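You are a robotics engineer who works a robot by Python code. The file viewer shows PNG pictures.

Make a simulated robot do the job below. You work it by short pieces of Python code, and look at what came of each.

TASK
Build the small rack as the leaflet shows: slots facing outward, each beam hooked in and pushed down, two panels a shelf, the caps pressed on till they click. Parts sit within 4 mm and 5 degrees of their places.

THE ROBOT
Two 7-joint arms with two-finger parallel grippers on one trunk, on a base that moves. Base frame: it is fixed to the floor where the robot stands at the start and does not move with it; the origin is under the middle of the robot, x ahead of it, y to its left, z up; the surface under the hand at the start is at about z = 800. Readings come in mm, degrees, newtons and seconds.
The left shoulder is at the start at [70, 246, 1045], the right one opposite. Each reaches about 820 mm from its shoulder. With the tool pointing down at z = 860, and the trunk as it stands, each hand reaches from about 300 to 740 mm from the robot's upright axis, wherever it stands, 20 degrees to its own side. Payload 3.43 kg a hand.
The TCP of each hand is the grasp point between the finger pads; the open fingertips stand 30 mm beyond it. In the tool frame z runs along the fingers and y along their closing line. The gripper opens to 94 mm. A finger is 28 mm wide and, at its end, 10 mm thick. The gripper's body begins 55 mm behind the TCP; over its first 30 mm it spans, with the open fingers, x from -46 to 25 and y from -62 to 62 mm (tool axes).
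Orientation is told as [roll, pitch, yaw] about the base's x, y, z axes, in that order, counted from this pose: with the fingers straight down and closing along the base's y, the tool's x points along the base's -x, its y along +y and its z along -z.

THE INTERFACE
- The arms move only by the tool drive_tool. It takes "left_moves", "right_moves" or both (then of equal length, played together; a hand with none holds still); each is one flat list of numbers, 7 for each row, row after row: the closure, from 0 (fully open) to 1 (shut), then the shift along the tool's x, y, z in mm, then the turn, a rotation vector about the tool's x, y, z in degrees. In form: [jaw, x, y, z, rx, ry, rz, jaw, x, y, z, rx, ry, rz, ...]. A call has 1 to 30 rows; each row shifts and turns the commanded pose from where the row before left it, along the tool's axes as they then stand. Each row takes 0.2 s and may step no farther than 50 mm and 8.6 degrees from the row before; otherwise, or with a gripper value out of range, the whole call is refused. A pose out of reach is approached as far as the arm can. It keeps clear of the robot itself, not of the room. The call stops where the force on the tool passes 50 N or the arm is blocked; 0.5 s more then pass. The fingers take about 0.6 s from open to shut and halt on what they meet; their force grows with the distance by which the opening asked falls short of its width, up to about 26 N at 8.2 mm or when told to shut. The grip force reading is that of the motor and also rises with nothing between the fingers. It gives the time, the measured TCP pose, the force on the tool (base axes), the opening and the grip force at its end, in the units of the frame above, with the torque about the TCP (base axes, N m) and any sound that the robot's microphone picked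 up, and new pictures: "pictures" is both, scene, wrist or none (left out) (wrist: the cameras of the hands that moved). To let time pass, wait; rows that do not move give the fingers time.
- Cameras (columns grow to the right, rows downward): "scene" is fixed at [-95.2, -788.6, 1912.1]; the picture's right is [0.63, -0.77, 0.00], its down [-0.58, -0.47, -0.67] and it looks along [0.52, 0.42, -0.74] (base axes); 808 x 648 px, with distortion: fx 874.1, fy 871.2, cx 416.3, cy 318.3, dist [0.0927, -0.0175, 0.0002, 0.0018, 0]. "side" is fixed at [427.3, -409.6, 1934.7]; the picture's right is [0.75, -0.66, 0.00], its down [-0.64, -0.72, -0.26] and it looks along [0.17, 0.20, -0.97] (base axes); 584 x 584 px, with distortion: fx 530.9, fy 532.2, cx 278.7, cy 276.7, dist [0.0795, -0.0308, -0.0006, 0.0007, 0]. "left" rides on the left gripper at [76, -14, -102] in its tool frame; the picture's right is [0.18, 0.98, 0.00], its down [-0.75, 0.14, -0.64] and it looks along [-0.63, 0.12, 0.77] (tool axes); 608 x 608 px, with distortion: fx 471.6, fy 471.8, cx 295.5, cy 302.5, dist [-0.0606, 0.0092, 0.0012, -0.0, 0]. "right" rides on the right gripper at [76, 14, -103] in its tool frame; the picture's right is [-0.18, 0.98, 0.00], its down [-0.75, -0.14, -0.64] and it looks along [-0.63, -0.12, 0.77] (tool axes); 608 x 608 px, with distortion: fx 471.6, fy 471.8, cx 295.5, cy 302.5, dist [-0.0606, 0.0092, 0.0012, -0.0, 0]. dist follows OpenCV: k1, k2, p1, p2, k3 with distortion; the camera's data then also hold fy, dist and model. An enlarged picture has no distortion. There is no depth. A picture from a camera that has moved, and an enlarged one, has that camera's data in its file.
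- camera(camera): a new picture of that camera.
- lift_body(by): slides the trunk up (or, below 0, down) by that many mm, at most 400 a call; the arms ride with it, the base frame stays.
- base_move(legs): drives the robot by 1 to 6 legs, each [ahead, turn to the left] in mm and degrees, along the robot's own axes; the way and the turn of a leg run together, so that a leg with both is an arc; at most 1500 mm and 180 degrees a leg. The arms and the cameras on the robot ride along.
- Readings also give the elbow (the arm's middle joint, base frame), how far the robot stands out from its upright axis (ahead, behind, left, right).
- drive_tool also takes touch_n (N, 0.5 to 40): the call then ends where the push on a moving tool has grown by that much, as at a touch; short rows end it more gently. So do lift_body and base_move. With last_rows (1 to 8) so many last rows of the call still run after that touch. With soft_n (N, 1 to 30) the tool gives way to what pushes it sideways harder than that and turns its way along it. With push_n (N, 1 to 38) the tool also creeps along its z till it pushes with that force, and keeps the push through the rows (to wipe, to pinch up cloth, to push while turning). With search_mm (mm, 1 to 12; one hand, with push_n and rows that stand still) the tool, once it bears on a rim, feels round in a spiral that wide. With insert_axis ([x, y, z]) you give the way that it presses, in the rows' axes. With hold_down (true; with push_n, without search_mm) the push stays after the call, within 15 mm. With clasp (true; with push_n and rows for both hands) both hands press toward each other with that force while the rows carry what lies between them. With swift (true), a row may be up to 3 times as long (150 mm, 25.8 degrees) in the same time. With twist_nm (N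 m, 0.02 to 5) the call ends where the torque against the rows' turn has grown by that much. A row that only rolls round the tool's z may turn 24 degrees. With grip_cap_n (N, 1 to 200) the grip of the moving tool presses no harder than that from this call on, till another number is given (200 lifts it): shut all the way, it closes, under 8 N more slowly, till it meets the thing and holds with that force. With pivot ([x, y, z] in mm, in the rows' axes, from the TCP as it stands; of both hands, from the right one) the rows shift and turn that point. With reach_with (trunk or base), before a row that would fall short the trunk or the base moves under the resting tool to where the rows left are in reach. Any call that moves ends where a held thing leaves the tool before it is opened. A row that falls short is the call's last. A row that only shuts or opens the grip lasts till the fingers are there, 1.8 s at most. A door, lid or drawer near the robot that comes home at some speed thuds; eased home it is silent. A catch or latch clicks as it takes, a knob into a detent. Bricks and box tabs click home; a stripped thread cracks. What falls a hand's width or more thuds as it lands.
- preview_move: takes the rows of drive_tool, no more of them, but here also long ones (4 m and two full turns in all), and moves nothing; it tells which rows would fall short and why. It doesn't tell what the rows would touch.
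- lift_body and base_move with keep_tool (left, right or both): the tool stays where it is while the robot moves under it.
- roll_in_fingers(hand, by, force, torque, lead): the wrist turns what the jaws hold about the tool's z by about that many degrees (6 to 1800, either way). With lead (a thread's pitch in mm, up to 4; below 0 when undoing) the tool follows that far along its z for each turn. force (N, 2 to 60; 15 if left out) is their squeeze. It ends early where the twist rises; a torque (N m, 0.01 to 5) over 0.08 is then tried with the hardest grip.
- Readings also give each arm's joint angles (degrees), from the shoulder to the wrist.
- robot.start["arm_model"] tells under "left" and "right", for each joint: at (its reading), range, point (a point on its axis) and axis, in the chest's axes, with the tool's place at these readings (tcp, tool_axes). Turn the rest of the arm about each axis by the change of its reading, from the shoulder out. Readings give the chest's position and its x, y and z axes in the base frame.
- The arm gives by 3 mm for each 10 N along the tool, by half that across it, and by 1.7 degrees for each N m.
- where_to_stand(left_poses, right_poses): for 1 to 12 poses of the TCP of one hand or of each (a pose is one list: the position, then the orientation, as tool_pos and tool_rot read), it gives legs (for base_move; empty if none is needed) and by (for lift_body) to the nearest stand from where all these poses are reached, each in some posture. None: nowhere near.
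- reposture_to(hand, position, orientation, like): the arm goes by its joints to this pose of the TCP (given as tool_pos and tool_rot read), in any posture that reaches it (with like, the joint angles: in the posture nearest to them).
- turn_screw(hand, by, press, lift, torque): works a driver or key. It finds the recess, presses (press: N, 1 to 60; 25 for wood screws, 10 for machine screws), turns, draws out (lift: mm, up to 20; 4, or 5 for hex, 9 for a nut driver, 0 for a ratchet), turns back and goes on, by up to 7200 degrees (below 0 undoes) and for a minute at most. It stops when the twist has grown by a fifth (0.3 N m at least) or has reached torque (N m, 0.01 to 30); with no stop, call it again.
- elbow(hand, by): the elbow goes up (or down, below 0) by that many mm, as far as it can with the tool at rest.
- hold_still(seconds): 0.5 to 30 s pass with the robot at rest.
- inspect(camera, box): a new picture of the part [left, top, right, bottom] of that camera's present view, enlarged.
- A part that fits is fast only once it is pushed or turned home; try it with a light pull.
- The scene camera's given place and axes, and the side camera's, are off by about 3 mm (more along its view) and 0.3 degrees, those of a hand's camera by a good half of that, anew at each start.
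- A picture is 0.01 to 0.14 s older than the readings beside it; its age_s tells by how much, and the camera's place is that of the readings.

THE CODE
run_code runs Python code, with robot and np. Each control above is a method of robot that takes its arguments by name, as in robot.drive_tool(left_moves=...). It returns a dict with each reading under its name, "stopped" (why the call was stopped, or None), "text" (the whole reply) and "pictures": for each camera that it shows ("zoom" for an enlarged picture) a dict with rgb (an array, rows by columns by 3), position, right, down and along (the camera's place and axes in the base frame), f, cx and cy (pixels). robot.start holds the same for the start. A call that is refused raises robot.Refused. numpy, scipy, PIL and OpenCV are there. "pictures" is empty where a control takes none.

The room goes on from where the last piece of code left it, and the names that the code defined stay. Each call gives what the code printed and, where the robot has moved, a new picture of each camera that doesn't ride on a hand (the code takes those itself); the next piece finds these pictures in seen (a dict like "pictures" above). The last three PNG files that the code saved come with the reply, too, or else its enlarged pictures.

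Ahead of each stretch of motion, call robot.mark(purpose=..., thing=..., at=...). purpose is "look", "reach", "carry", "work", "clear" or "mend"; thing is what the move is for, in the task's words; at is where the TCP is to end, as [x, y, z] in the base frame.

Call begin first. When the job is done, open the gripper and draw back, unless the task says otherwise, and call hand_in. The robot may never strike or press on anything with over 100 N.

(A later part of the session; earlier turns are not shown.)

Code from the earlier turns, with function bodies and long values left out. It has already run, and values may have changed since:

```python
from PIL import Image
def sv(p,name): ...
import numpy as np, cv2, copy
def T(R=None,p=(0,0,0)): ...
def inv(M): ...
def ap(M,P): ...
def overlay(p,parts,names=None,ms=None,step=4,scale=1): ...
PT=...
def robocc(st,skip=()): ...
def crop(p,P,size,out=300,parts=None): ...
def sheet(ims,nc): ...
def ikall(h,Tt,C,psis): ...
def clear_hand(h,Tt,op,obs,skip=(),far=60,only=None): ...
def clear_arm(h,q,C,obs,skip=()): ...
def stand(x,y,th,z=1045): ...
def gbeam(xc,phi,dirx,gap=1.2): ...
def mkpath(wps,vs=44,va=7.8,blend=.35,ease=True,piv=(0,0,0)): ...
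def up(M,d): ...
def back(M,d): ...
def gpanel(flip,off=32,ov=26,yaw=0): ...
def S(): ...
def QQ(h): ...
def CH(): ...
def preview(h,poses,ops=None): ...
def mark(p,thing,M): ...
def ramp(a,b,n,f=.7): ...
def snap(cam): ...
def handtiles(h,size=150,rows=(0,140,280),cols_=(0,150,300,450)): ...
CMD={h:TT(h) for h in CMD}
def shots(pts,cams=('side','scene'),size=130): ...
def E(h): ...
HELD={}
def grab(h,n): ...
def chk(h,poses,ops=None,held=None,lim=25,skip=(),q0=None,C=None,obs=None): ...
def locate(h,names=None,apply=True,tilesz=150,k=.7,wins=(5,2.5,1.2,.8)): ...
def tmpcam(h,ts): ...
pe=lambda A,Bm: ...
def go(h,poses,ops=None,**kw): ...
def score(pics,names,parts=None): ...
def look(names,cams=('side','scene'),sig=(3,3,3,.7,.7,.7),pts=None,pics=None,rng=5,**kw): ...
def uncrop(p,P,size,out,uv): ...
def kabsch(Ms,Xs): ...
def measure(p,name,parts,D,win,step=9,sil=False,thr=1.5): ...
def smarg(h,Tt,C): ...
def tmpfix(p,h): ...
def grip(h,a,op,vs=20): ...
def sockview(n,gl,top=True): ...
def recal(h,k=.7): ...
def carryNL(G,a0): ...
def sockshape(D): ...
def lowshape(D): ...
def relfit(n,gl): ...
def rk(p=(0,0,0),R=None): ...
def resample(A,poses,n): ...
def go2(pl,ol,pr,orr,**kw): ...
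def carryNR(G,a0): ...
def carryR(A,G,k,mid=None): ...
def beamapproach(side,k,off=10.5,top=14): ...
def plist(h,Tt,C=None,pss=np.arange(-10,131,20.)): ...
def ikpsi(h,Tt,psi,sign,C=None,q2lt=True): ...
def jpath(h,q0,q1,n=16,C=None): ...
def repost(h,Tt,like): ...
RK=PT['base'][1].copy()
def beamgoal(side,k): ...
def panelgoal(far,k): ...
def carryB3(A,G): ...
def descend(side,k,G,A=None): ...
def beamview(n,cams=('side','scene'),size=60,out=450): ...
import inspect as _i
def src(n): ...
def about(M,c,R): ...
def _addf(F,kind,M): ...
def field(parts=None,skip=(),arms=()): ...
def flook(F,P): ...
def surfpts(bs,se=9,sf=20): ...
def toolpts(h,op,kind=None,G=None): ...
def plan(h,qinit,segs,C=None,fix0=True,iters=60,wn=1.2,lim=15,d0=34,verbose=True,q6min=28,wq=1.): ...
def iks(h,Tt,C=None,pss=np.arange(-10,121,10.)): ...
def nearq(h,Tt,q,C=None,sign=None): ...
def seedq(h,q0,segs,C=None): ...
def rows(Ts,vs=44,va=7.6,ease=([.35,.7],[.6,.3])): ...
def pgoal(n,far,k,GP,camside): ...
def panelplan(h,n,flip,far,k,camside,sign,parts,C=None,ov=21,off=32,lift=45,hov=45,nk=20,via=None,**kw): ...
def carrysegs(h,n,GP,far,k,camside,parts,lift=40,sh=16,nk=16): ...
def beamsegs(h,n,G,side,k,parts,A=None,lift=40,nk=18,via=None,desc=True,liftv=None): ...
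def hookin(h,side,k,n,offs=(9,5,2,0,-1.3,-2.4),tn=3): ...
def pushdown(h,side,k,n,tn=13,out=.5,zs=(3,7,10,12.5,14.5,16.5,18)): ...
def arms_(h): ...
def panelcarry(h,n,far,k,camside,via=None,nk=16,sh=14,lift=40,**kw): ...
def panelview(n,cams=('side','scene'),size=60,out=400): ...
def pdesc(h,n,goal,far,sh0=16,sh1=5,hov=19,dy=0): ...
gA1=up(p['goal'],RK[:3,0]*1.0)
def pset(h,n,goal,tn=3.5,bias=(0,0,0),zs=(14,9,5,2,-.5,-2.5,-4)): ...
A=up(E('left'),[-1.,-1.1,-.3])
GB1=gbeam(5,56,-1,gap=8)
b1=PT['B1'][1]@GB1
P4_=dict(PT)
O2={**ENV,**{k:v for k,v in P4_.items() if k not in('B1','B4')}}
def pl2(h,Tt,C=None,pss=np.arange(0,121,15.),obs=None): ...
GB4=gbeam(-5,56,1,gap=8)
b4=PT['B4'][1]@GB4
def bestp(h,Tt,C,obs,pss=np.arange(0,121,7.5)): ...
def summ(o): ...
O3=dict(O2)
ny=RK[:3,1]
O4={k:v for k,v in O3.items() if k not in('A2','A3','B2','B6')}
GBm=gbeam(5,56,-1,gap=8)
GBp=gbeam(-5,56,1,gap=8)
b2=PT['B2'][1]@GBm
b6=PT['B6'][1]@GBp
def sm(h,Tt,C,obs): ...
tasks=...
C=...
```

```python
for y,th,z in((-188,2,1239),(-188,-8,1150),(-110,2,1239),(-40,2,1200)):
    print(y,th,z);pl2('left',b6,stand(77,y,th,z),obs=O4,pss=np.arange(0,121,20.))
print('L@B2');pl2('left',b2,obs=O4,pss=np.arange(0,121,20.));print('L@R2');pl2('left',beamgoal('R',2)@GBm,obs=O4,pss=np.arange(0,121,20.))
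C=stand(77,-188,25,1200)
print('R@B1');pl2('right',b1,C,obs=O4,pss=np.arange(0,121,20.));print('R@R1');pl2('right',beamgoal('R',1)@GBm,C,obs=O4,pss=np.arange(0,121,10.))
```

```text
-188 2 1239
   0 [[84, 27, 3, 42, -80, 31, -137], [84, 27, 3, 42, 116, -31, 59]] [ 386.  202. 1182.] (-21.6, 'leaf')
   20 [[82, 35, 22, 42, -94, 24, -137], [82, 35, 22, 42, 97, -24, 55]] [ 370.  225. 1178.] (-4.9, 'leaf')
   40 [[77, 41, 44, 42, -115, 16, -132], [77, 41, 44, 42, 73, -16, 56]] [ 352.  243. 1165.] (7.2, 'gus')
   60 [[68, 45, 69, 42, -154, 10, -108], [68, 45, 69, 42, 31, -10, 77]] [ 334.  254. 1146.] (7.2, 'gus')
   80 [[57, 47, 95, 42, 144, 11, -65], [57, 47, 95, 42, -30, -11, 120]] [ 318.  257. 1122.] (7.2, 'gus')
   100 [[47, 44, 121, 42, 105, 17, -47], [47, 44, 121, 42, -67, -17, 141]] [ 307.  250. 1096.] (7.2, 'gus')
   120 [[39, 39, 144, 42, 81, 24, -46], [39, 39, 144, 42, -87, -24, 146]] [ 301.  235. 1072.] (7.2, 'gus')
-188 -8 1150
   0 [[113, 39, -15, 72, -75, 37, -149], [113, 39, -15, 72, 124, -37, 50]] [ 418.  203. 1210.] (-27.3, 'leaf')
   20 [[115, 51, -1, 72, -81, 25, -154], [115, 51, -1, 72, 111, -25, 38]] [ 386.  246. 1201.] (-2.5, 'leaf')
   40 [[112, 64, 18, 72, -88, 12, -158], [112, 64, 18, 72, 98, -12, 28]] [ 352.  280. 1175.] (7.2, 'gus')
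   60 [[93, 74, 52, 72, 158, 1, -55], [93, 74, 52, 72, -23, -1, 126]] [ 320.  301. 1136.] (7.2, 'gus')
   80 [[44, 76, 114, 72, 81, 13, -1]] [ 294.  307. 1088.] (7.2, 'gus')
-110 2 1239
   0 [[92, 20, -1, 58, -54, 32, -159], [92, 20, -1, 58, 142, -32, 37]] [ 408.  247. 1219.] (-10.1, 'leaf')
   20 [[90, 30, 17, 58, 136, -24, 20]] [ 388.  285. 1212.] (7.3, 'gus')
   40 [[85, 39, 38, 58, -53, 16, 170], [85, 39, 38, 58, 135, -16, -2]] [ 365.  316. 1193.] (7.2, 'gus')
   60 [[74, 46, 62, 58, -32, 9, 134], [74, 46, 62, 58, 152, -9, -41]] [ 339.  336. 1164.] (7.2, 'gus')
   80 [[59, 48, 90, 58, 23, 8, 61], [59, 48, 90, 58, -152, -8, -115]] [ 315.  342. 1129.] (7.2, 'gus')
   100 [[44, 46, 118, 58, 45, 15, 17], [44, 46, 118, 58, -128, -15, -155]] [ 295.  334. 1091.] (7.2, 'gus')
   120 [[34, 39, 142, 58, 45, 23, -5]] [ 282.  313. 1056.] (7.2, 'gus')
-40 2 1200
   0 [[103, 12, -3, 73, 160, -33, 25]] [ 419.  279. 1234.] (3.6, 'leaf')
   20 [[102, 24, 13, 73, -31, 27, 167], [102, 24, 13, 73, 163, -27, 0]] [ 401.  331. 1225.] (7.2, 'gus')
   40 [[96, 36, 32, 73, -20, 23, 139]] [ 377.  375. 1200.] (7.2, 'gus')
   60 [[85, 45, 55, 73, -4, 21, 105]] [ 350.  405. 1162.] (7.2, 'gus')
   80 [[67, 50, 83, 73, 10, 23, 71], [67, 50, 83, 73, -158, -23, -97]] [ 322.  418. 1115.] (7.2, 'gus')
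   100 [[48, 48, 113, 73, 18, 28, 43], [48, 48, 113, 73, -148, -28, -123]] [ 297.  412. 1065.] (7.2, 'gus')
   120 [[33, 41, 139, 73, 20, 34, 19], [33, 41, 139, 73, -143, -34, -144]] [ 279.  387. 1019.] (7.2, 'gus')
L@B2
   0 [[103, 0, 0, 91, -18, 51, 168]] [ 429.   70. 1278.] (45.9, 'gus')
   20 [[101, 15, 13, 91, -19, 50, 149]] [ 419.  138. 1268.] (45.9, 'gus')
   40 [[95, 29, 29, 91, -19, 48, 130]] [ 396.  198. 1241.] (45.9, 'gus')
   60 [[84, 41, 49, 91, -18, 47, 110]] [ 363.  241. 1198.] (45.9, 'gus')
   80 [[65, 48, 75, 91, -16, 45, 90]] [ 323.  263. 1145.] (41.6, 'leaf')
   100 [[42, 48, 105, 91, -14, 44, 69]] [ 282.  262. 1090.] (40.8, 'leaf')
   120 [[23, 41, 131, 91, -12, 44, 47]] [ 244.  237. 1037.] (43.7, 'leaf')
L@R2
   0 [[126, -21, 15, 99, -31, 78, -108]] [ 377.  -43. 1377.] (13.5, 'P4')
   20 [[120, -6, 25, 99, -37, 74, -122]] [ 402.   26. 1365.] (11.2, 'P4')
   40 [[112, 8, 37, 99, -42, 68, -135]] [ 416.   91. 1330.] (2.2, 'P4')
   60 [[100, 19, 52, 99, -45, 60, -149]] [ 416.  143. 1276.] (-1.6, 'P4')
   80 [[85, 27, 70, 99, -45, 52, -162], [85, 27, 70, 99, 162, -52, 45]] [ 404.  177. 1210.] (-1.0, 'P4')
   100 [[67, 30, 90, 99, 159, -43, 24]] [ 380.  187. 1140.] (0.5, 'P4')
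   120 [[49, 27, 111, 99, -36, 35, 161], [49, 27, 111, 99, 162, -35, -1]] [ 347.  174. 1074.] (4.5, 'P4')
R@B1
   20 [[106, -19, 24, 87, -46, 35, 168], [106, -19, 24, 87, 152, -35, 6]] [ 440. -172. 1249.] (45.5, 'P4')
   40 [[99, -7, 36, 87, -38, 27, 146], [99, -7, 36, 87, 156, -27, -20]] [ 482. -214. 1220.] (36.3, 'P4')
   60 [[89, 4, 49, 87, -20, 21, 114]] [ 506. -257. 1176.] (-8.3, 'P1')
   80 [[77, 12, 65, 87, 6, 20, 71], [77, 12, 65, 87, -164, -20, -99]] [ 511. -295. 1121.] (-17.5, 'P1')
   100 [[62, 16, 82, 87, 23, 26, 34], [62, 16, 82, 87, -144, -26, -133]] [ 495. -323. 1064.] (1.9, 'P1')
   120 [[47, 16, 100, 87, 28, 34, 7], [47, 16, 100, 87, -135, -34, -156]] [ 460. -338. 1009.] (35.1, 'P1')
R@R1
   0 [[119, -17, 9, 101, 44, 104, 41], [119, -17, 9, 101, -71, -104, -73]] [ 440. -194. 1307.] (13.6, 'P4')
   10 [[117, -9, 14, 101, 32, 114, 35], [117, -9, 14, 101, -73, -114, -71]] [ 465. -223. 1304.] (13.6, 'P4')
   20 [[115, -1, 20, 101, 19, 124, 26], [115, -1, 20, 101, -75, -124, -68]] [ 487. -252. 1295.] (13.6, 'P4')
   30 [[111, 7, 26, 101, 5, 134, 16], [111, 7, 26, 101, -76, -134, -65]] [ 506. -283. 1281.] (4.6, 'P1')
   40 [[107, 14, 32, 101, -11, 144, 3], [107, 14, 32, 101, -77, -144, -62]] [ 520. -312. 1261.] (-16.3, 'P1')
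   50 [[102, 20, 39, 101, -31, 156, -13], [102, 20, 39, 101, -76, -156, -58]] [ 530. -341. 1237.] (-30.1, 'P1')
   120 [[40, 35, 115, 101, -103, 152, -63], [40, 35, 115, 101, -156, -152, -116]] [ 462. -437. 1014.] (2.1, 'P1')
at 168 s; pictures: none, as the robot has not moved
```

```python
GB4=gbeam(-5,56,1,gap=8);b4=PT['B4'][1]@GB4
park=T(b4[:3,:3],[525,40,1010])
F=field(PT,arms=arms_('right'));gh=toolpts('left',32);w1=back(A,42)
segs=[dict(n=1,goal=w1,F=F,g=gh,free=False),dict(n=14,goal=park,F=F,g=gh,via=[up(back(A,190),50)],stop=True)]
P5_={k:v for k,v in P4_.items()};F5=field(P5_)
segs2=[dict(n=12,goal=up(b4,60),F=F5,g=gh,via=[up(park,[-30,-120,0]),up(b4,[-70,0,130])]),dict(n=2,goal=b4,F=F5,g=gh,free=False,stop=True)]
cs=beamsegs('left','B4',GB4,'L',1,P5_,via=[up(PT['B4'][1],[0,0,330]),up(beamapproach('L',1)[0],[0,0,90])])
p=plan('left',seedc('left',QQ('left'),segs+segs2+cs),segs+segs2+cs,iters=80);pshow(p,2);pLp=p
pl=[A,A]+rows([A]+p['T'][1:16]);chk('left',pl,32,held=False,lim=28);preview('left',pl,32)
```

```text
plan cost 102 it 26 clr 12 arm 11 marg (1.7, 'q4@15') null 40 len 44.7 q [  83.  -11.   29.   68. -145.  -96.   87.] [  94.    1.   42.   83. -107. -128.  -86.]
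[ 658. -167.  909.] [1. 0. 0.] [-0.  1.  0.] [  83.   -9.   33.   77. -143. -107.   90.] [99. 35.]
[ 587. -140.  902.] [ 1.   0.1 -0.1] [-0.   1.   0.2] [  84.   -2.   35.   95. -137. -121.   86.] [36. 50.]
[ 536. -114.  899.] [ 1.   0.1 -0.2] [-0.   0.9  0.4] [  86.    2.   36.  107. -129. -128.   76.] [37. 50.]
[502. -86. 900.] [ 0.9  0.2 -0.3] [0.1 0.8 0.6] [  89.    5.   35.  117. -122. -128.   62.] [27. 50.]
[487. -55. 901.] [ 0.9  0.2 -0.5] [0.3 0.6 0.8] [  96.    8.   33.  124. -120. -118.   44.] [29. 50.]
[488. -23. 904.] [ 0.8  0.2 -0.6] [0.5 0.4 0.8] [ 104.   11.   29.  129. -124. -103.   23.] [25. 50.]
[506.   8. 931.] [ 0.8  0.1 -0.6] [0.6 0.2 0.8] [ 116.   16.   23.  133. -134.  -87.    3.] [17. 50.]
[ 525.   40. 1010.] [ 0.8 -0.  -0.6] [ 0.6 -0.   0.8] [ 138.   24.   10.  142. -157.  -68.  -10.] [27. 50.]
[497. -53. 907.] [ 0.8 -0.1 -0.6] [ 0.6 -0.   0.8] [ 105.   15.   26.  130. -148.  -92.   -4.] [19. 50.]
[ 484. -135.  877.] [ 0.8 -0.1 -0.5] [0.5 0.  0.9] [  90.    7.   37.  120. -142. -102.   -3.] [36. 50.]
[ 483. -208.  883.] [ 0.9 -0.1 -0.5] [0.5 0.  0.9] [  84.    0.   46.  111. -136. -107.   -7.] [42. 50.]
[ 497. -268.  905.] [ 0.9 -0.1 -0.5] [0.5 0.  0.9] [  81.   -6.   54.  102. -130. -107.  -15.] [29. 50.]
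[ 532. -302.  924.] [ 0.8 -0.1 -0.5] [0.5 0.  0.8] [  82.   -9.   60.   93. -127. -101.  -26.] [20. 50.]
[ 573. -303.  911.] [ 0.8 -0.  -0.6] [ 0.6 -0.   0.8] [  80.  -10.   60.   84. -128.  -93.  -36.] [20. 50.]
[ 573. -303.  851.] [ 0.8 -0.  -0.6] [ 0.6 -0.   0.8] [  73.  -13.   56.   74. -135.  -87.  -35.] [99. 50.]
[ 573. -303.  891.] [ 0.8 -0.  -0.6] [ 0.6 -0.   0.8] [  77.  -10.   60.   81. -131.  -92.  -36.] [99. 50.]
[ 568. -304.  960.] [ 0.8 -0.  -0.6] [ 0.5 -0.1  0.8] [  85.   -8.   65.   89. -121. -100.  -41.] [23. 50.]
[ 575. -312. 1038.] [ 0.8  0.  -0.5] [ 0.5 -0.3  0.8] [  93.   -8.   71.   92. -112. -106.  -51.] [24. 50.]
[ 586. -313. 1113.] [ 0.9  0.1 -0.5] [ 0.5 -0.4  0.8] [ 100.   -8.   77.   91. -103. -111.  -63.] [28. 50.]
[ 601. -301. 1172.] [ 0.9  0.2 -0.4] [ 0.4 -0.5  0.7] [ 106.   -8.   80.   89.  -96. -116.  -73.] [20. 50.]
[ 622. -259. 1195.] [ 0.9  0.3 -0.4] [ 0.4 -0.7  0.6] [ 110.   -5.   77.   90.  -93. -121.  -80.] [26. 50.]
[ 643. -202. 1196.] [ 0.9  0.4 -0.3] [ 0.5 -0.8  0.4] [ 112.   -0.   71.   93.  -93. -125.  -86.] [29. 50.]
[ 662. -141. 1191.] [ 0.9  0.5 -0.2] [ 0.5 -0.8  0.3] [ 113.    4.   65.   96.  -94. -129.  -90.] [36. 50.]
[ 675.  -83. 1184.] [ 0.8  0.6 -0.1] [ 0.6 -0.8  0.1] [ 114.    9.   58.   98.  -97. -130.  -95.] [37. 50.]
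[ 683.  -44. 1173.] [ 0.8  0.6 -0. ] [ 0.6 -0.8  0. ] [ 115.   12.   52.   99. -101. -130.  -98.] [32. 50.]
[ 684.  -45. 1109.] [0.8 0.6 0. ] [ 0.6 -0.8  0. ] [ 108.    8.   48.   95. -102. -131.  -92.] [99. 26.]
[ 684.  -47. 1006.] [0.8 0.6 0. ] [ 0.6 -0.8  0. ] [  94.    1.   42.   83. -107. -128.  -86.] [99. 11.]
rows 20 margin (1.7, 'q4@19') maxstep 11 min|q6| 68
  hand-P1 8.4@2; hand-A1 8.6@0; hand-B5 10.7@0; hand-P4 13.0@3; arm-P1 13.8@0; hand-B3 16.7@0; hand-A2 17.1@16; hand-base 19.4@3; arm-B5 27.7@0
  q first [  82.5  -11.5   29.5   67.7 -144.4  -96.6   87.3] last [ 139.9   12.2    7.5  142.3 -157.9  -67.5    1.6] psi [40, 42, 49, 52, 53, 51, 45, 37, 25, 17]
preview: every row is in reach
at 168 s; pictures: scene, side
```

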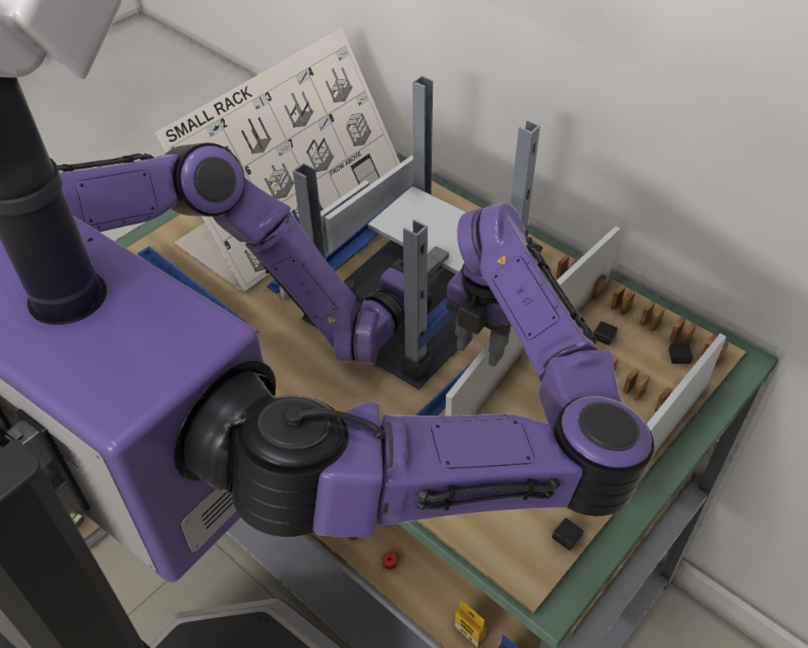

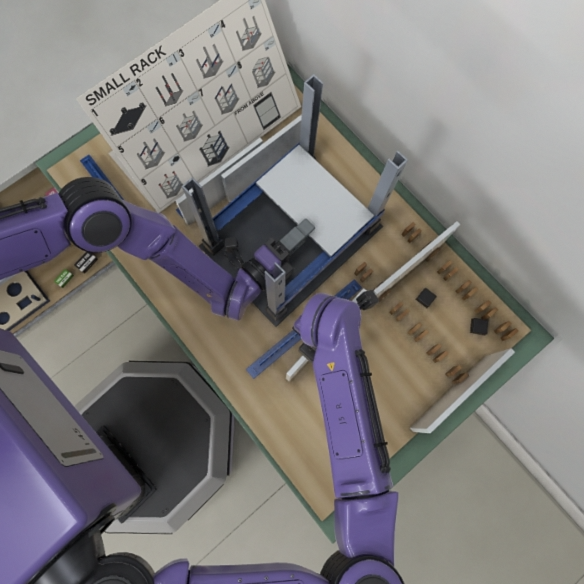

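```python
park=T(b4[:3,:3],[490,48,905]);w1=up(back(A,42),[0,3,0])
segs=[dict(n=1,goal=w1,F=F,g=gh,free=False),dict(n=13,goal=park,F=F,g=gh,via=[up(back(A,190),0)],stop=True)]
segs2[0]['via']=[up(park,[-10,-120,0]),up(b4,[-80,0,70])]
p=plan('left',seedc('left',QQ('left'),segs+segs2+cs),segs+segs2+cs,iters=80);pLp=p
pl=[A,A,A]+rows([A]+p['T'][1:15]);qs=chk('left',pl,32,held=False,lim=28)
GP4=gpanel(1,off=32,ov=21);a4=PT['A4'][1]@GP4
pr=mkpath([E('right'),up(a4,20),a4],vs=16,ease=([.5],[.6,.3]));n=len(pl)
if preview('left',pl,32):
    HELD.pop('left',None)
    mark('clear','first panel',pl[-1])
    r=go2(pl,[0]+[32]*(n-1),[E('right')]*(n-len(pr))+pr,[40]*(n-len(pr))+ramp(40,34,len(pr)))
    look('A1',sig=(2,2,1,.5,.5,1),rng=3);print(pe(PT['A1'][1],gA1),np.round(ap(inv(RK),PT['A1'][1][:3,3]),2))
    locate('right',apply=False)
    c=snap('right');Image.fromarray(c['rgb']).save('a.png')
```

```text
plan cost 79 it 26 clr 18 arm 12 marg (9.4, 'q2@28') null 52 len 42.6 q [  83.  -11.   29.   68. -145.  -96.   87.] [  95.    1.   42.   83. -106. -128.  -86.]
rows 20 margin (9.5, 'q2@19') maxstep 10 min|q6| 89
  hand-A1 8.6@0; hand-P1 9.5@3; hand-P4 10.1@4; hand-B5 10.7@0; arm-P1 13.8@0; hand-B3 16.2@3; hand-base 18.6@4; hand-A2 25.8@17; arm-B5 27.7@0
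  q first [  82.5  -11.5   29.5   67.7 -144.4  -96.6   87.3] last [ 114.7  -13.5   -0.8  133.9 -150.4  -89.4   35.4] psi [40, 40, 45, 47, 46, 41, 34, 22, 6, -7]
preview: every row is in reach
t 172.5 left stop: None pos [490.6  48.  904.9] F [ 0.9 -1.1 -0.5] M [ 0.    0.01 -0.02] op 31.3 grip 0.0 q [ 115.  -10.    0.  134. -152.  -89.   32.] psi -7
   err [ 0.6  0.  -0.1] [ 0.23  0.19 -0.01]
t 172.5 right stop: None pos [ 571.3 -351.4  943.1] F [0.  0.9 1.4] M [ 0.   -0.01 -0.01] op 34.0 grip 0.0 q [ 72.  48.  94. 103.  45. 101.  20.] psi 95
   err [-0.6  2.  -2. ] [0.28 0.23 0.38]
A1 moved [-0.15  0.16 -0.35] [-0.09  0.21 -0.05] sd  [0.23 0.19 0.5  0.23 0.22 0.12]  scene:135/0.10 side:331/0.11 alts [(39.2, 0.0), (39.2, 0.2), (39.1, 0.0), (37.1, 0.3), (35.0, 1.1), (34.9, 1.2)]
[0.74 1.73 0.37] [ 0.09 -0.03  0.26] [64.8  1.7 99.9]
base:485/0.12 P1:248/0.40 B4:539/0.18 B5:73/0.22 A4:578/0.10 C1:119/0.12
seen-tracked [-2.29 -1.01 -1.65] [0.2  0.4  0.45] seen-read [-1.66 -2.97  0.39] [-0.07  0.17  0.07]
at 173 s; pictures: scene, side, z.png, a.png
```

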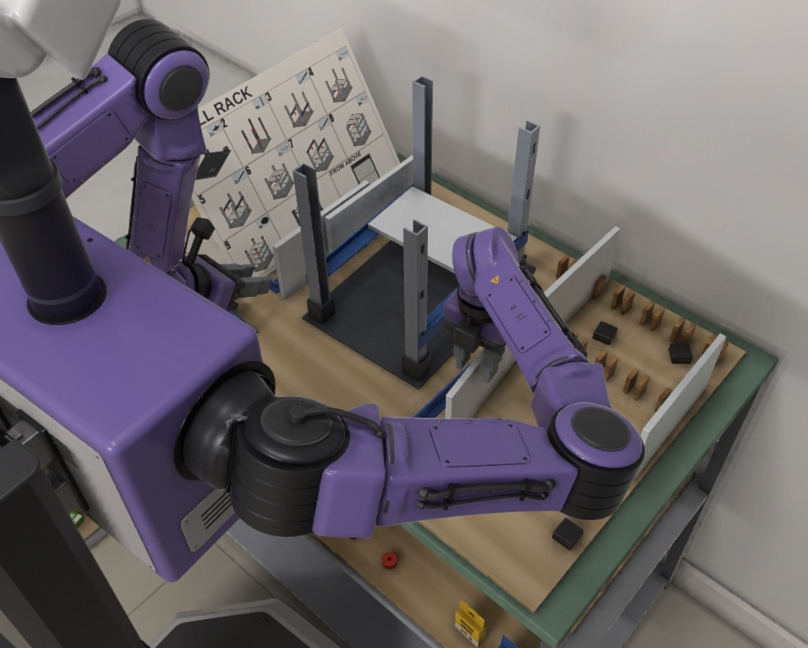

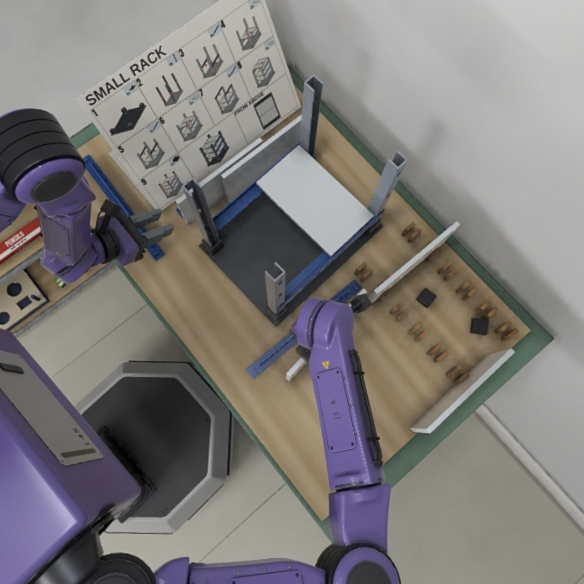

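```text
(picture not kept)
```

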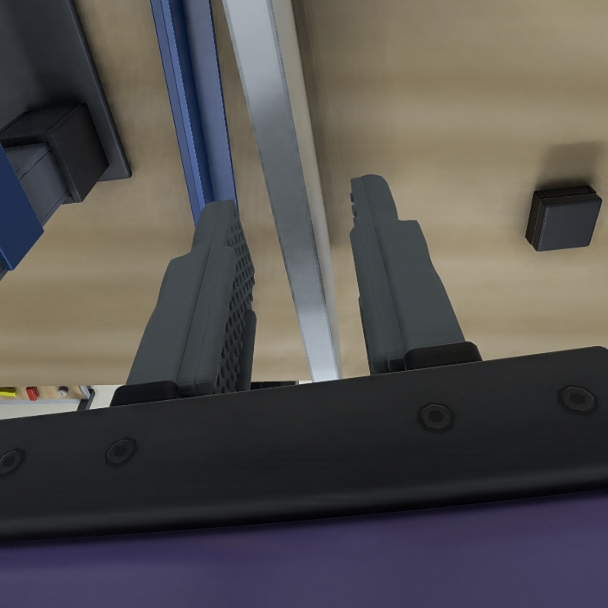

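```python
mark('reach','second panel',a4)
CMD['right']=up(E('right'),[-1.5,0,-1.8])
r=go('right',[a4,a4],[16,0])
grab('right','A4')
p=panelcarry('right','A4',0,0,1,d0=40,via=[up(a4,[0,0,330]),up(panelgoal(0,0)@GP4,[20,0,310])]);pshow(p,2)
Ts=p['T'][:p['ntop']]+[up(p['T'][p['ntop']],[0,0,15])]
ps=rows(Ts,vs=36,va=6.5,ease=([.12,.3,.6],[.6,.3]));chk('right',ps,0,lim=35);preview('right',ps,0)
```

```text
t 173.4 right stop: None pos [ 573.2 -352.6  944.4] F [-0.4  0.  -0.8] M [-0.01  0.03  0.02] op 9.4 grip 25.6 q [ 72.  48.  94. 103.  45. 101.  20.] psi 95
   err [ 1.3  0.8 -0.7] [0.27 0.33 0.38]
plan cost 25 it 14 clr 21 arm 50 marg (14.5, 'q2@22') null 2 len 20.6 q [ 72.  48.  94. 103.  45. 101.  20.] [ 89.  -8.  34.  95. -37. 125.  12.]
[ 572. -353.  965.] [ 0.  0. -1.] [1.  0.1 0. ] [ 74.  48.  95. 104.  46. 104.  20.] [99. 50.]
[ 560. -345. 1007.] [ 0. -0. -1.] [1.  0.2 0. ] [ 79.  49.  95. 110.  45. 109.  18.] [21. 50.]
[ 553. -341. 1052.] [ 0.2 -0.1 -1. ] [0.9 0.3 0.1] [ 87.  49.  92. 117.  39. 114.  14.] [31. 50.]
[ 560. -331. 1096.] [ 0.4 -0.2 -0.9] [0.8 0.5 0.3] [ 96.  47.  88. 122.  31. 117.   9.] [28. 50.]
[ 573. -311. 1135.] [ 0.6 -0.2 -0.8] [0.7 0.7 0.3] [104.  42.  83. 124.  22. 119.   4.] [36. 50.]
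[ 586. -283. 1168.] [ 0.8 -0.2 -0.6] [0.5 0.8 0.3] [111.  36.  78. 125.  12. 119.   1.] [28. 50.]
[ 594. -246. 1187.] [ 0.9 -0.2 -0.4] [0.3 0.9 0.3] [116.  28.  72. 125.   2. 118.  -1.] [33. 50.]
[ 597. -208. 1193.] [ 1.  -0.1 -0.2] [0.1 1.  0.2] [119.  20.  65. 123.  -8. 117.  -3.] [37. 50.]
[ 598. -177. 1177.] [ 1.  0. -0.] [-0.  1.  0.] [119.  12.  58. 121. -18. 117.  -2.] [32. 50.]
[ 595. -169. 1096.] [1. 0. 0.] [-0.  1.  0.] [112.   3.  48. 115. -28. 122.   4.] [99. 50.]
[ 592. -169.  989.] [1. 0. 0.] [-0.  1.  0.] [ 98.  -6.  38. 103. -35. 126.  10.] [99. 50.]
rows 23 margin (19.1, 'q4@13') maxstep 5 min|q6| 102
  part-table 4.0@0; part-B4 12.8@0; part-A5 13.5@0; hand-P1 28.3@7
  q first [ 72.5  48.   94.3 103.6  45.  101.6  20.5] last [119.1   8.8  54.7 119.9 -20.6 117.3  -0.6] psi [95, 95, 93, 90, 86, 81, 76, 71, 66, 60, 54, 51]
preview: every row is in reach
at 173 s; pictures: scene, side
```

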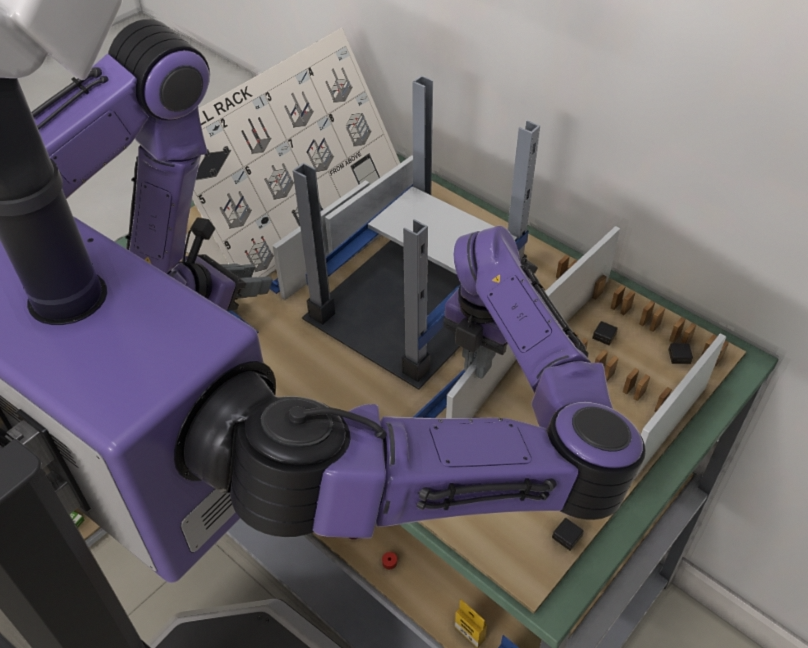

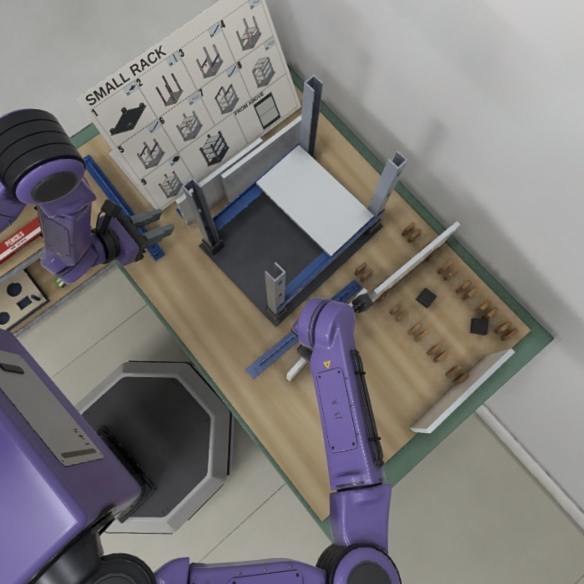

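```python
G=HELD['right'][1];gA4=p['goal'];pre=up(gA4,RK[:3,0]*11+[0,0,24])
Ts=p['T'][:-1]+[pre@G]
ps=rows(Ts,vs=39,va=6.9,ease=([.12,.3,.6],[.6,.3]));chk('right',ps,0,lim=30)
if len(ps)<=30 and preview('right',ps,0):
    mark('carry','second panel to the lowest shelf, near half',gA4@G)
    r=go('right',ps,0)
    if not r['bad']:
        look('A4',sig=(3,3,3,1.5,1.5,1.5),rng=6);print(pe(PT['A4'][1],pre));panelview('A4')
```

```text
rows 27 margin (13.3, 'q2@26') maxstep 6 min|q6| 102
  part-table 4.4@0; part-B4 12.9@0; part-A5 13.5@0; part-B5 13.5@26; part-P1 13.8@26; part-A1 13.8@26; part-P4 13.9@26; part-B3 14.4@26; hand-P1 28.2@7
  q first [ 72.6  48.   94.4 103.6  45.1 101.7  20.5] last [ 89.6  -9.7  33.5  95.2 -36.2 125.8  13.3] psi [95, 94, 89, 82, 74, 65, 56, 48, 47]
preview: every row is in reach
t 175.4 right stop: stopped in row 9 (right hand): the held thing left the tool; the commanded pose is now the measured one pos [ 556.6 -336.  1078.4] F [ 0.2  0.2 -0.9] M [ 0.02  0.   -0.02] op 0.1 grip 18.8 q [ 92.  48.  90. 120.  35. 116.  11.] psi 89
   >> stopped in row 9 (right hand): the held thing left the tool; the commanded pose is now the measured one
   err [ -30.4 -167.   142.9] [ 49.65  60.81 -48.88]
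at 175 s; pictures: scene, side
```

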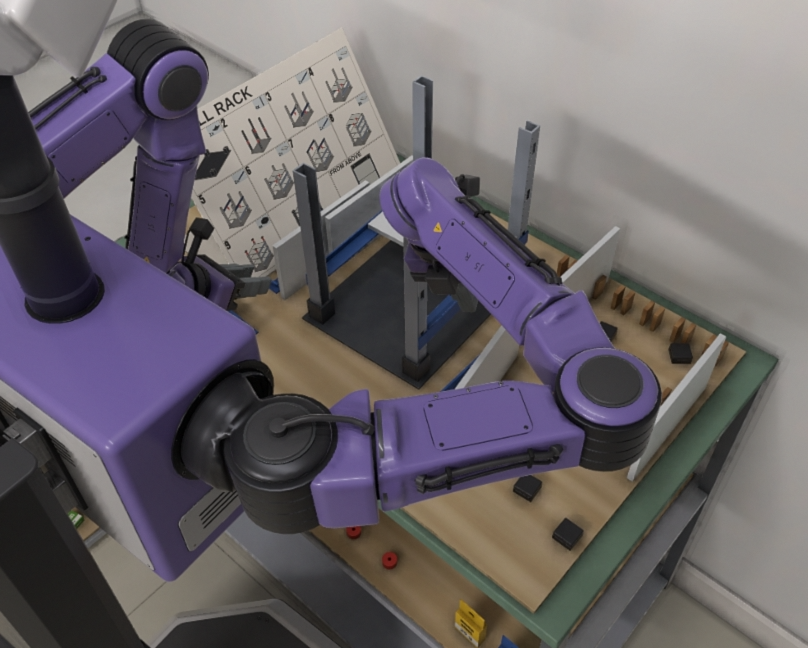

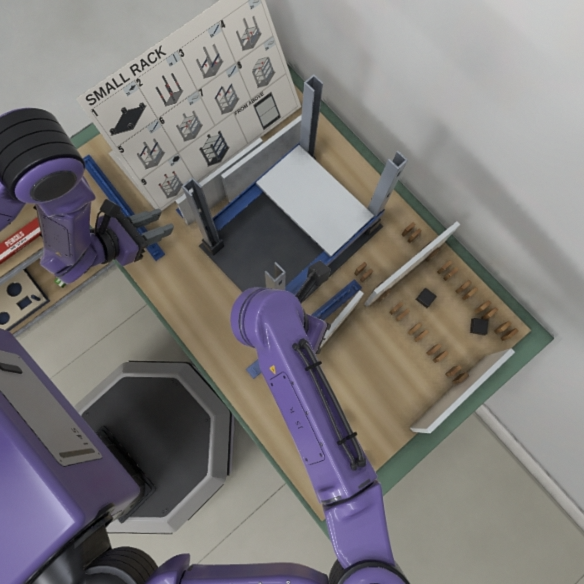

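```python
HELD.pop('right',None);PT['A4']=('panel',a4@inv(GP4));A40=PT['A4'][1].copy()
c=snap('right');c['occ']=robocc(S());Image.fromarray(overlay(c,PT,step=5,scale=1.5)).save('b.png')
ims=[]
for P in([700,-345,880],[600,-350,880],[510,-355,880]):
    for p_ in shots([P],('side','scene'),200):ims.append(crop(p_,P,200,500,PT))
sv(sheet(ims,3),'a.png')
```

```text
at 175 s; pictures: b.png, a.png
```

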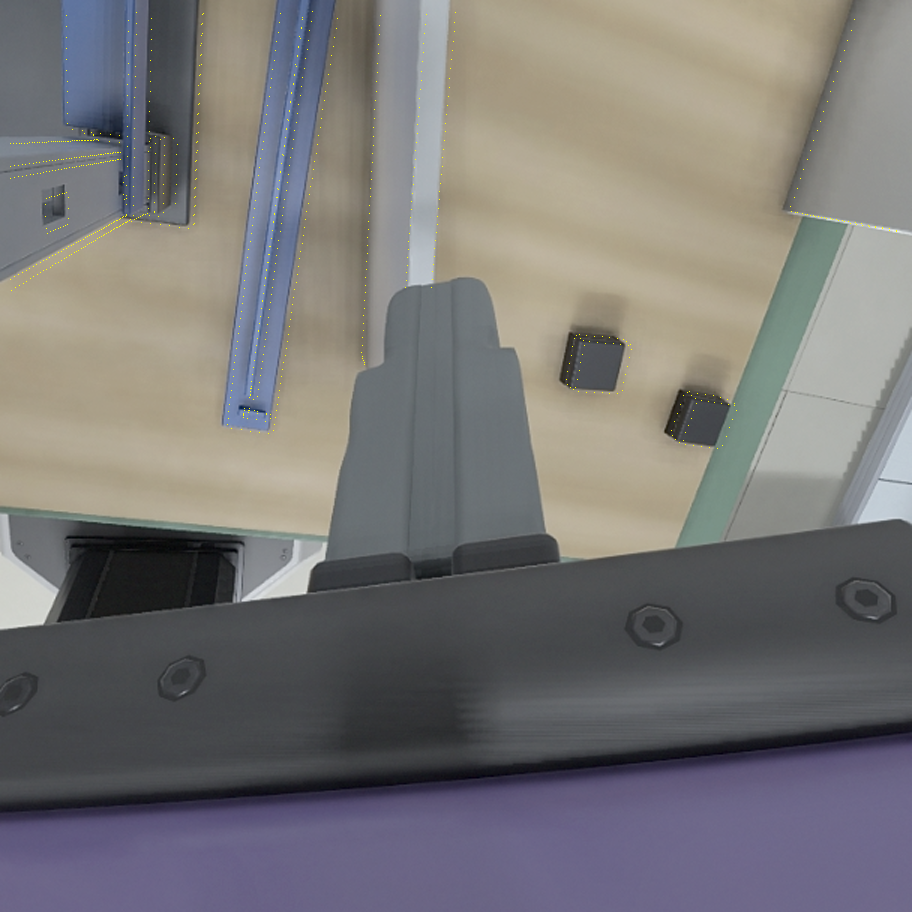

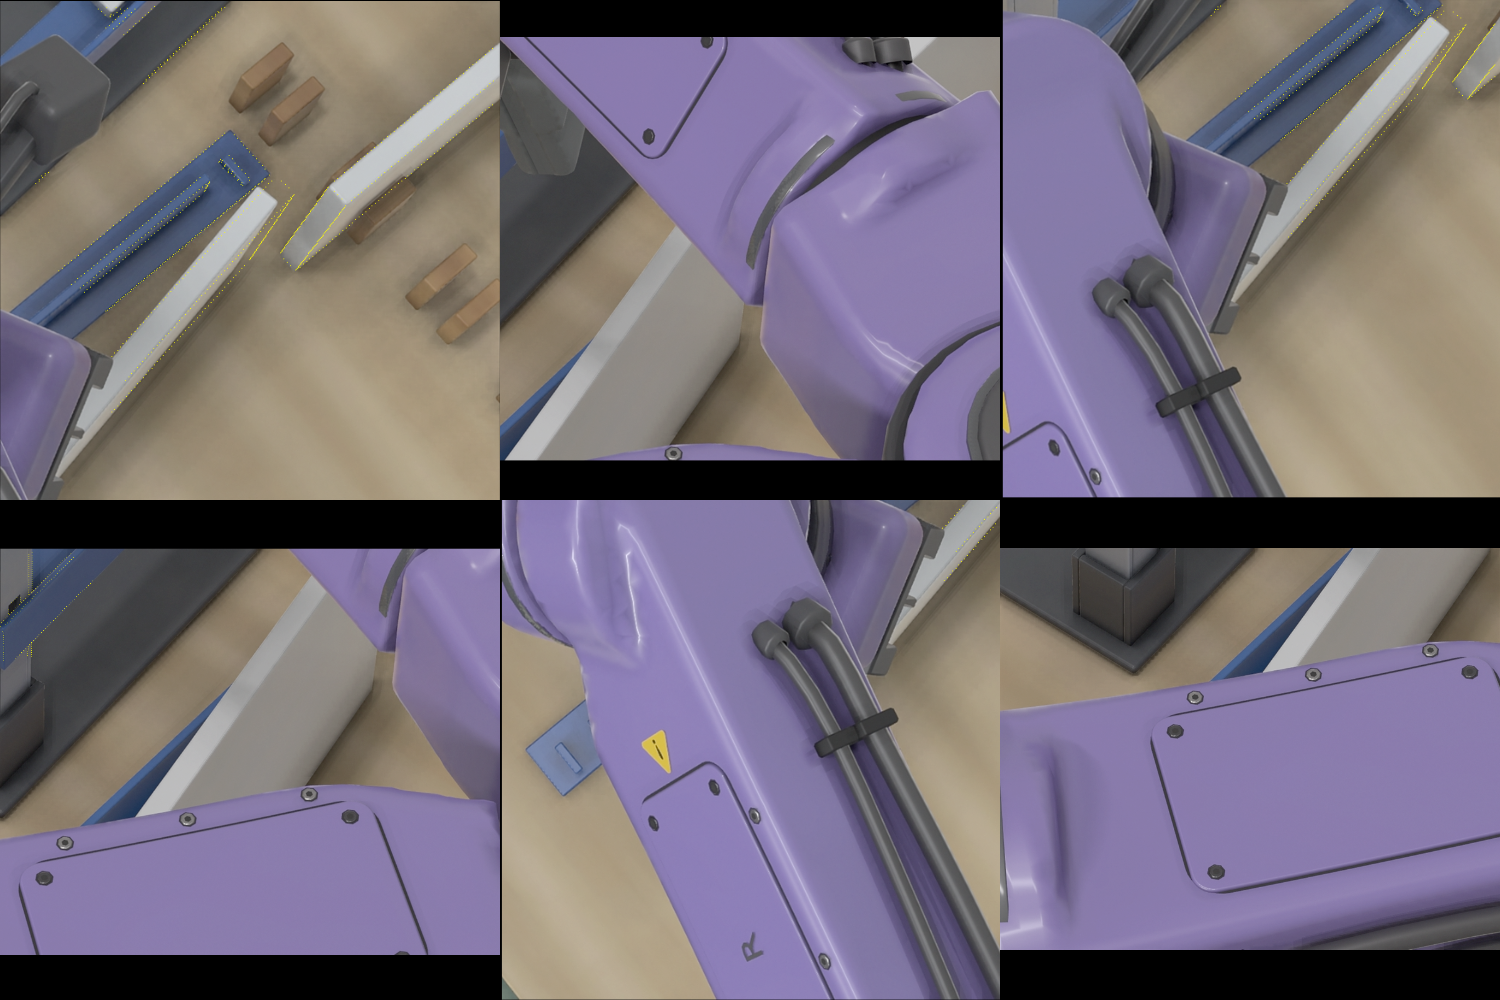

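```python
locate('right',names=['B4','B5','P1','C1','C2','A6','base'],k=1)
ts=handtiles('right');
for t_ in ts:t_['occ']=robocc(S())
PT['A4']=('panel',up(A40,[-5,1,0]))
look('A4',sig=(6,6,0,0,0,3),rng=6);print(pe(PT['A4'][1],A40))
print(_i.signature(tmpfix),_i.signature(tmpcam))
look(['B4','A5'],sig=(1,1,0,0,0,.5),rng=3)
ims=[]
for P in([700,-345,900],[600,-350,880]):
    for p_ in shots([P],('side','scene'),200):
        p_['occ']={};ims.append(crop(p_,P,130,600,{'A4':PT['A4']}))
sv(sheet(ims,2),'a.png')
```

```text
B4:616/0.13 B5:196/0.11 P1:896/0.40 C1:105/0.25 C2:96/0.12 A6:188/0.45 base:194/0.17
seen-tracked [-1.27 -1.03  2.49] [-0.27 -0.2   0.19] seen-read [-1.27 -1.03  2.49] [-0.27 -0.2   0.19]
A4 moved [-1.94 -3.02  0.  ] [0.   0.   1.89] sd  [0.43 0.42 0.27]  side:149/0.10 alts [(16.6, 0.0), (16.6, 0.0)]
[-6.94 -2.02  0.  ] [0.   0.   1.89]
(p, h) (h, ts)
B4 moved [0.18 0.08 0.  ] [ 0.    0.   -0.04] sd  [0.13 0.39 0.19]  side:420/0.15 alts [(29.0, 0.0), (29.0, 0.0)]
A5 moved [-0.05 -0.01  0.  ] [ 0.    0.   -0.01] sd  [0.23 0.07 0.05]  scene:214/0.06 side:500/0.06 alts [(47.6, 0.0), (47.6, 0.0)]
at 175 s; pictures: z.png, a.png
```

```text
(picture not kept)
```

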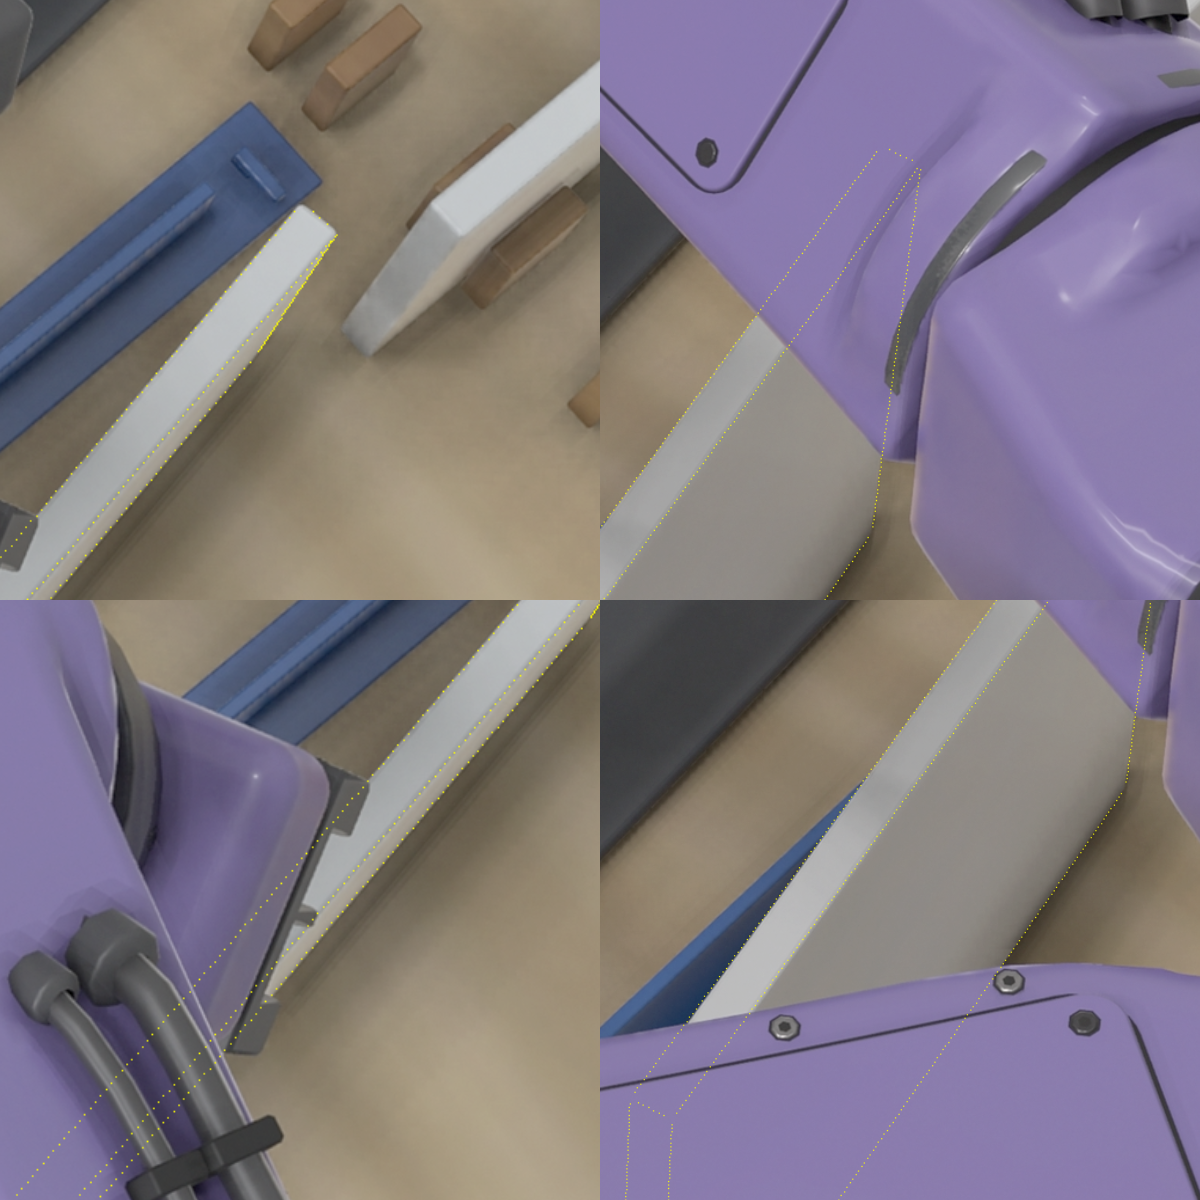

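```python
GP4=gpanel(1,off=6,ov=21);a4=PT['A4'][1]@GP4
ps=mkpath([E('right'),up(a4,50),a4],vs=30,va=6,ease=([.4],[.7,.45,.2]))
ops=ramp(0,38,len(ps),.35);chk('right',ps,ops,held=False)
mark('mend','second panel, gripped anew after it slipped',a4)
r=go('right',ps,ops)
locate('right',apply=False)
c=snap('right');Image.fromarray(c['rgb']).save('a.png')
```

```text
rows 8 margin (25.0, 'q4@0') maxstep 5 min|q6| 101
  hand-A4 14.1@5
  q first [ 91.   48.7  90.5 119.   35.9 114.9  11.5] last [ 72.4  45.6  94.3  98.7  45.4 100.7  16.6] psi [90, 91, 93, 94, 95, 95, 95, 95]
t 177.4 right stop: None pos [ 592.8 -350.4  943.2] F [-0.1  0.2 -0.2] M [-0.02  0.01 -0.02] op 38.3 grip 0.1 q [ 73.  45.  94.  98.  46. 100.  17.] psi 95
   err [ 1.9  2.5 -1.9] [ 0.48  0.17 -0.11]
base:546/0.11 P1:311/0.42 B4:623/0.17 B5:162/0.23 A4:521/0.14 C1:135/0.11
seen-tracked [-1.7  -1.55 -0.19] [ 0.23  0.28 -0.04] seen-read [-3.25 -3.56  1.39] [-0.11  0.16  0.04]
at 177 s; pictures: scene, side, z.png, a.png
```

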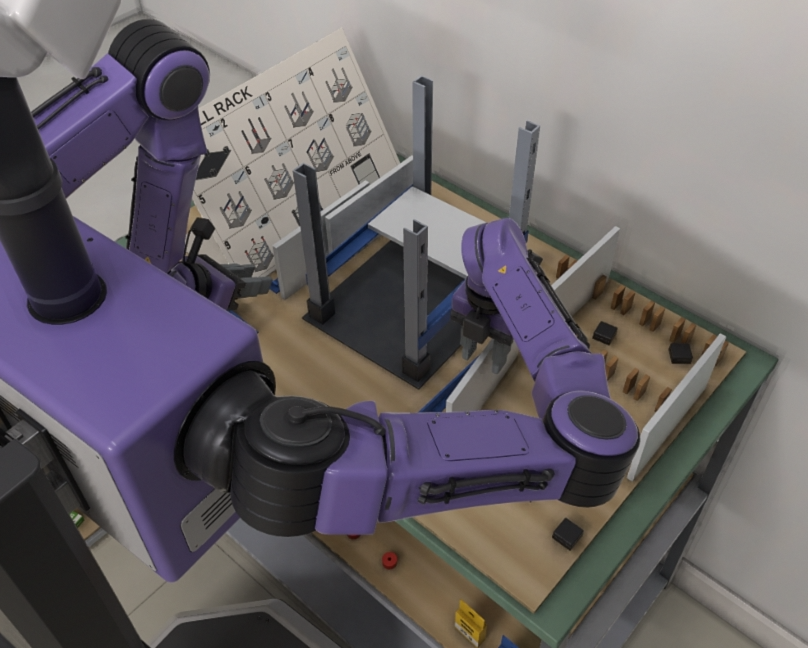

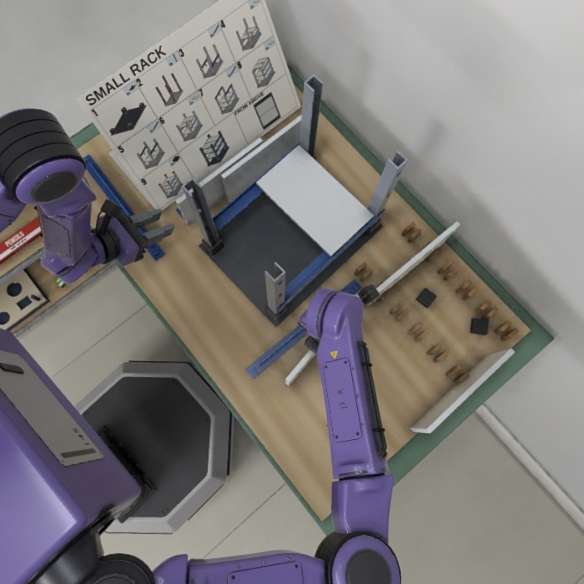

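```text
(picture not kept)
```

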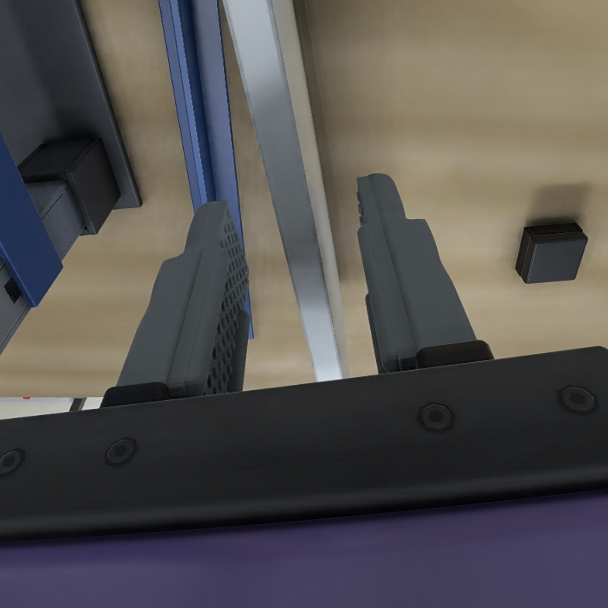

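```python
r=go('right',[E('right')]*2,[16,0])
grab('right','A4');G=HELD['right'][1]
p=panelcarry('right','A4',0,0,1,d0=40,lift=90,via=[up(a4,[0,0,330]),up(panelgoal(0,0)@GP4,[20,0,310])])
gA4=p['goal'];pre=up(gA4,RK[:3,0]*11+[0,0,24])
Ts=p['T'][:-1]+[pre@G]
ps=rows(Ts,vs=40,va=7.1,ease=([.1,.2,.35,.55],[.6,.3]));chk('right',ps,0,lim=30);print([int(P[2,3]-a4[2,3]) for P in ps])
if 9<S()['right_opening']<10.5 and len(ps)<=30 and preview('right',ps,0):
    mark('carry','second panel to the lowest shelf, near half',gA4@G)
    r=go('right',ps,0)
    if not r['bad']:
        look('A4',sig=(3,3,3,1.5,1.5,1.5),rng=6);print(pe(PT['A4'][1],pre));panelview('A4')
```

```text
t 178.3 right stop: None pos [ 591.8 -352.   941.8] F [0.1 0.1 0. ] M [-0.01 -0.04  0.03] op 9.4 grip 26.3 q [ 72.  45.  94.  98.  46. 100.  17.] psi 95
   err [ 0.6  0.4 -3. ] [ 0.35  0.12 -0.08]
plan cost 26 it 8 clr 22 arm 50 marg (12.0, 'q2@22') null 10 len 21.7 q [ 72.  45.  94.  98.  46. 100.  17.] [ 87. -11.  36.  91. -36. 124.  11.]
rows 29 margin (8.2, 'q2@28') maxstep 6 min|q6| 101
  part-table 3.7@0; part-B4 11.4@0; part-B5 13.5@28; part-P1 13.8@28; part-A1 13.8@28; part-P4 13.9@28; part-B3 14.4@28; part-A5 20.7@0
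  q first [ 73.3  45.8  94.1  98.9  46.1 101.2  16.4] last [ 89.8 -14.8  33.2  91.3 -30.4 123.6  15. ] psi [95, 95, 91, 85, 78, 69, 60, 49, 45, 45]
[3, 11, 24, 46, 85, 123, 148, 164, 177, 188, 198, 207, 215, 223, 230, 235, 241, 245, 247, 247, 242, 219, 180, 141, 102, 63, 24, 1, -10]
preview: every row is in reach
t 184.6 right stop: None pos [ 588.  -139.7  934.7] F [ 0.5 -0.1 -2.1] M [0.   0.11 0.01] op 9.4 grip 25.9 q [ 87. -13.  36.  90. -34. 124.  12.] psi 50
   err [ 1.6  2.9 -0.4] [ 0.16  0.16 -0.03]
A4 moved [-0.21 -0.3   2.04] [ 0.24 -0.03  0.35] sd  [0.23 0.25 0.8  0.3  0.48 0.13]  scene:49/0.09 side:275/0.08 alts [(31.8, 0.0), (31.8, 0.0), (31.7, 0.2), (31.6, 0.3), (31.4, 0.9), (31.4, 0.8)]
[0.26 0.51 1.85] [0.3  0.03 0.34]
at 185 s; pictures: scene, side, z.png, a.png
```

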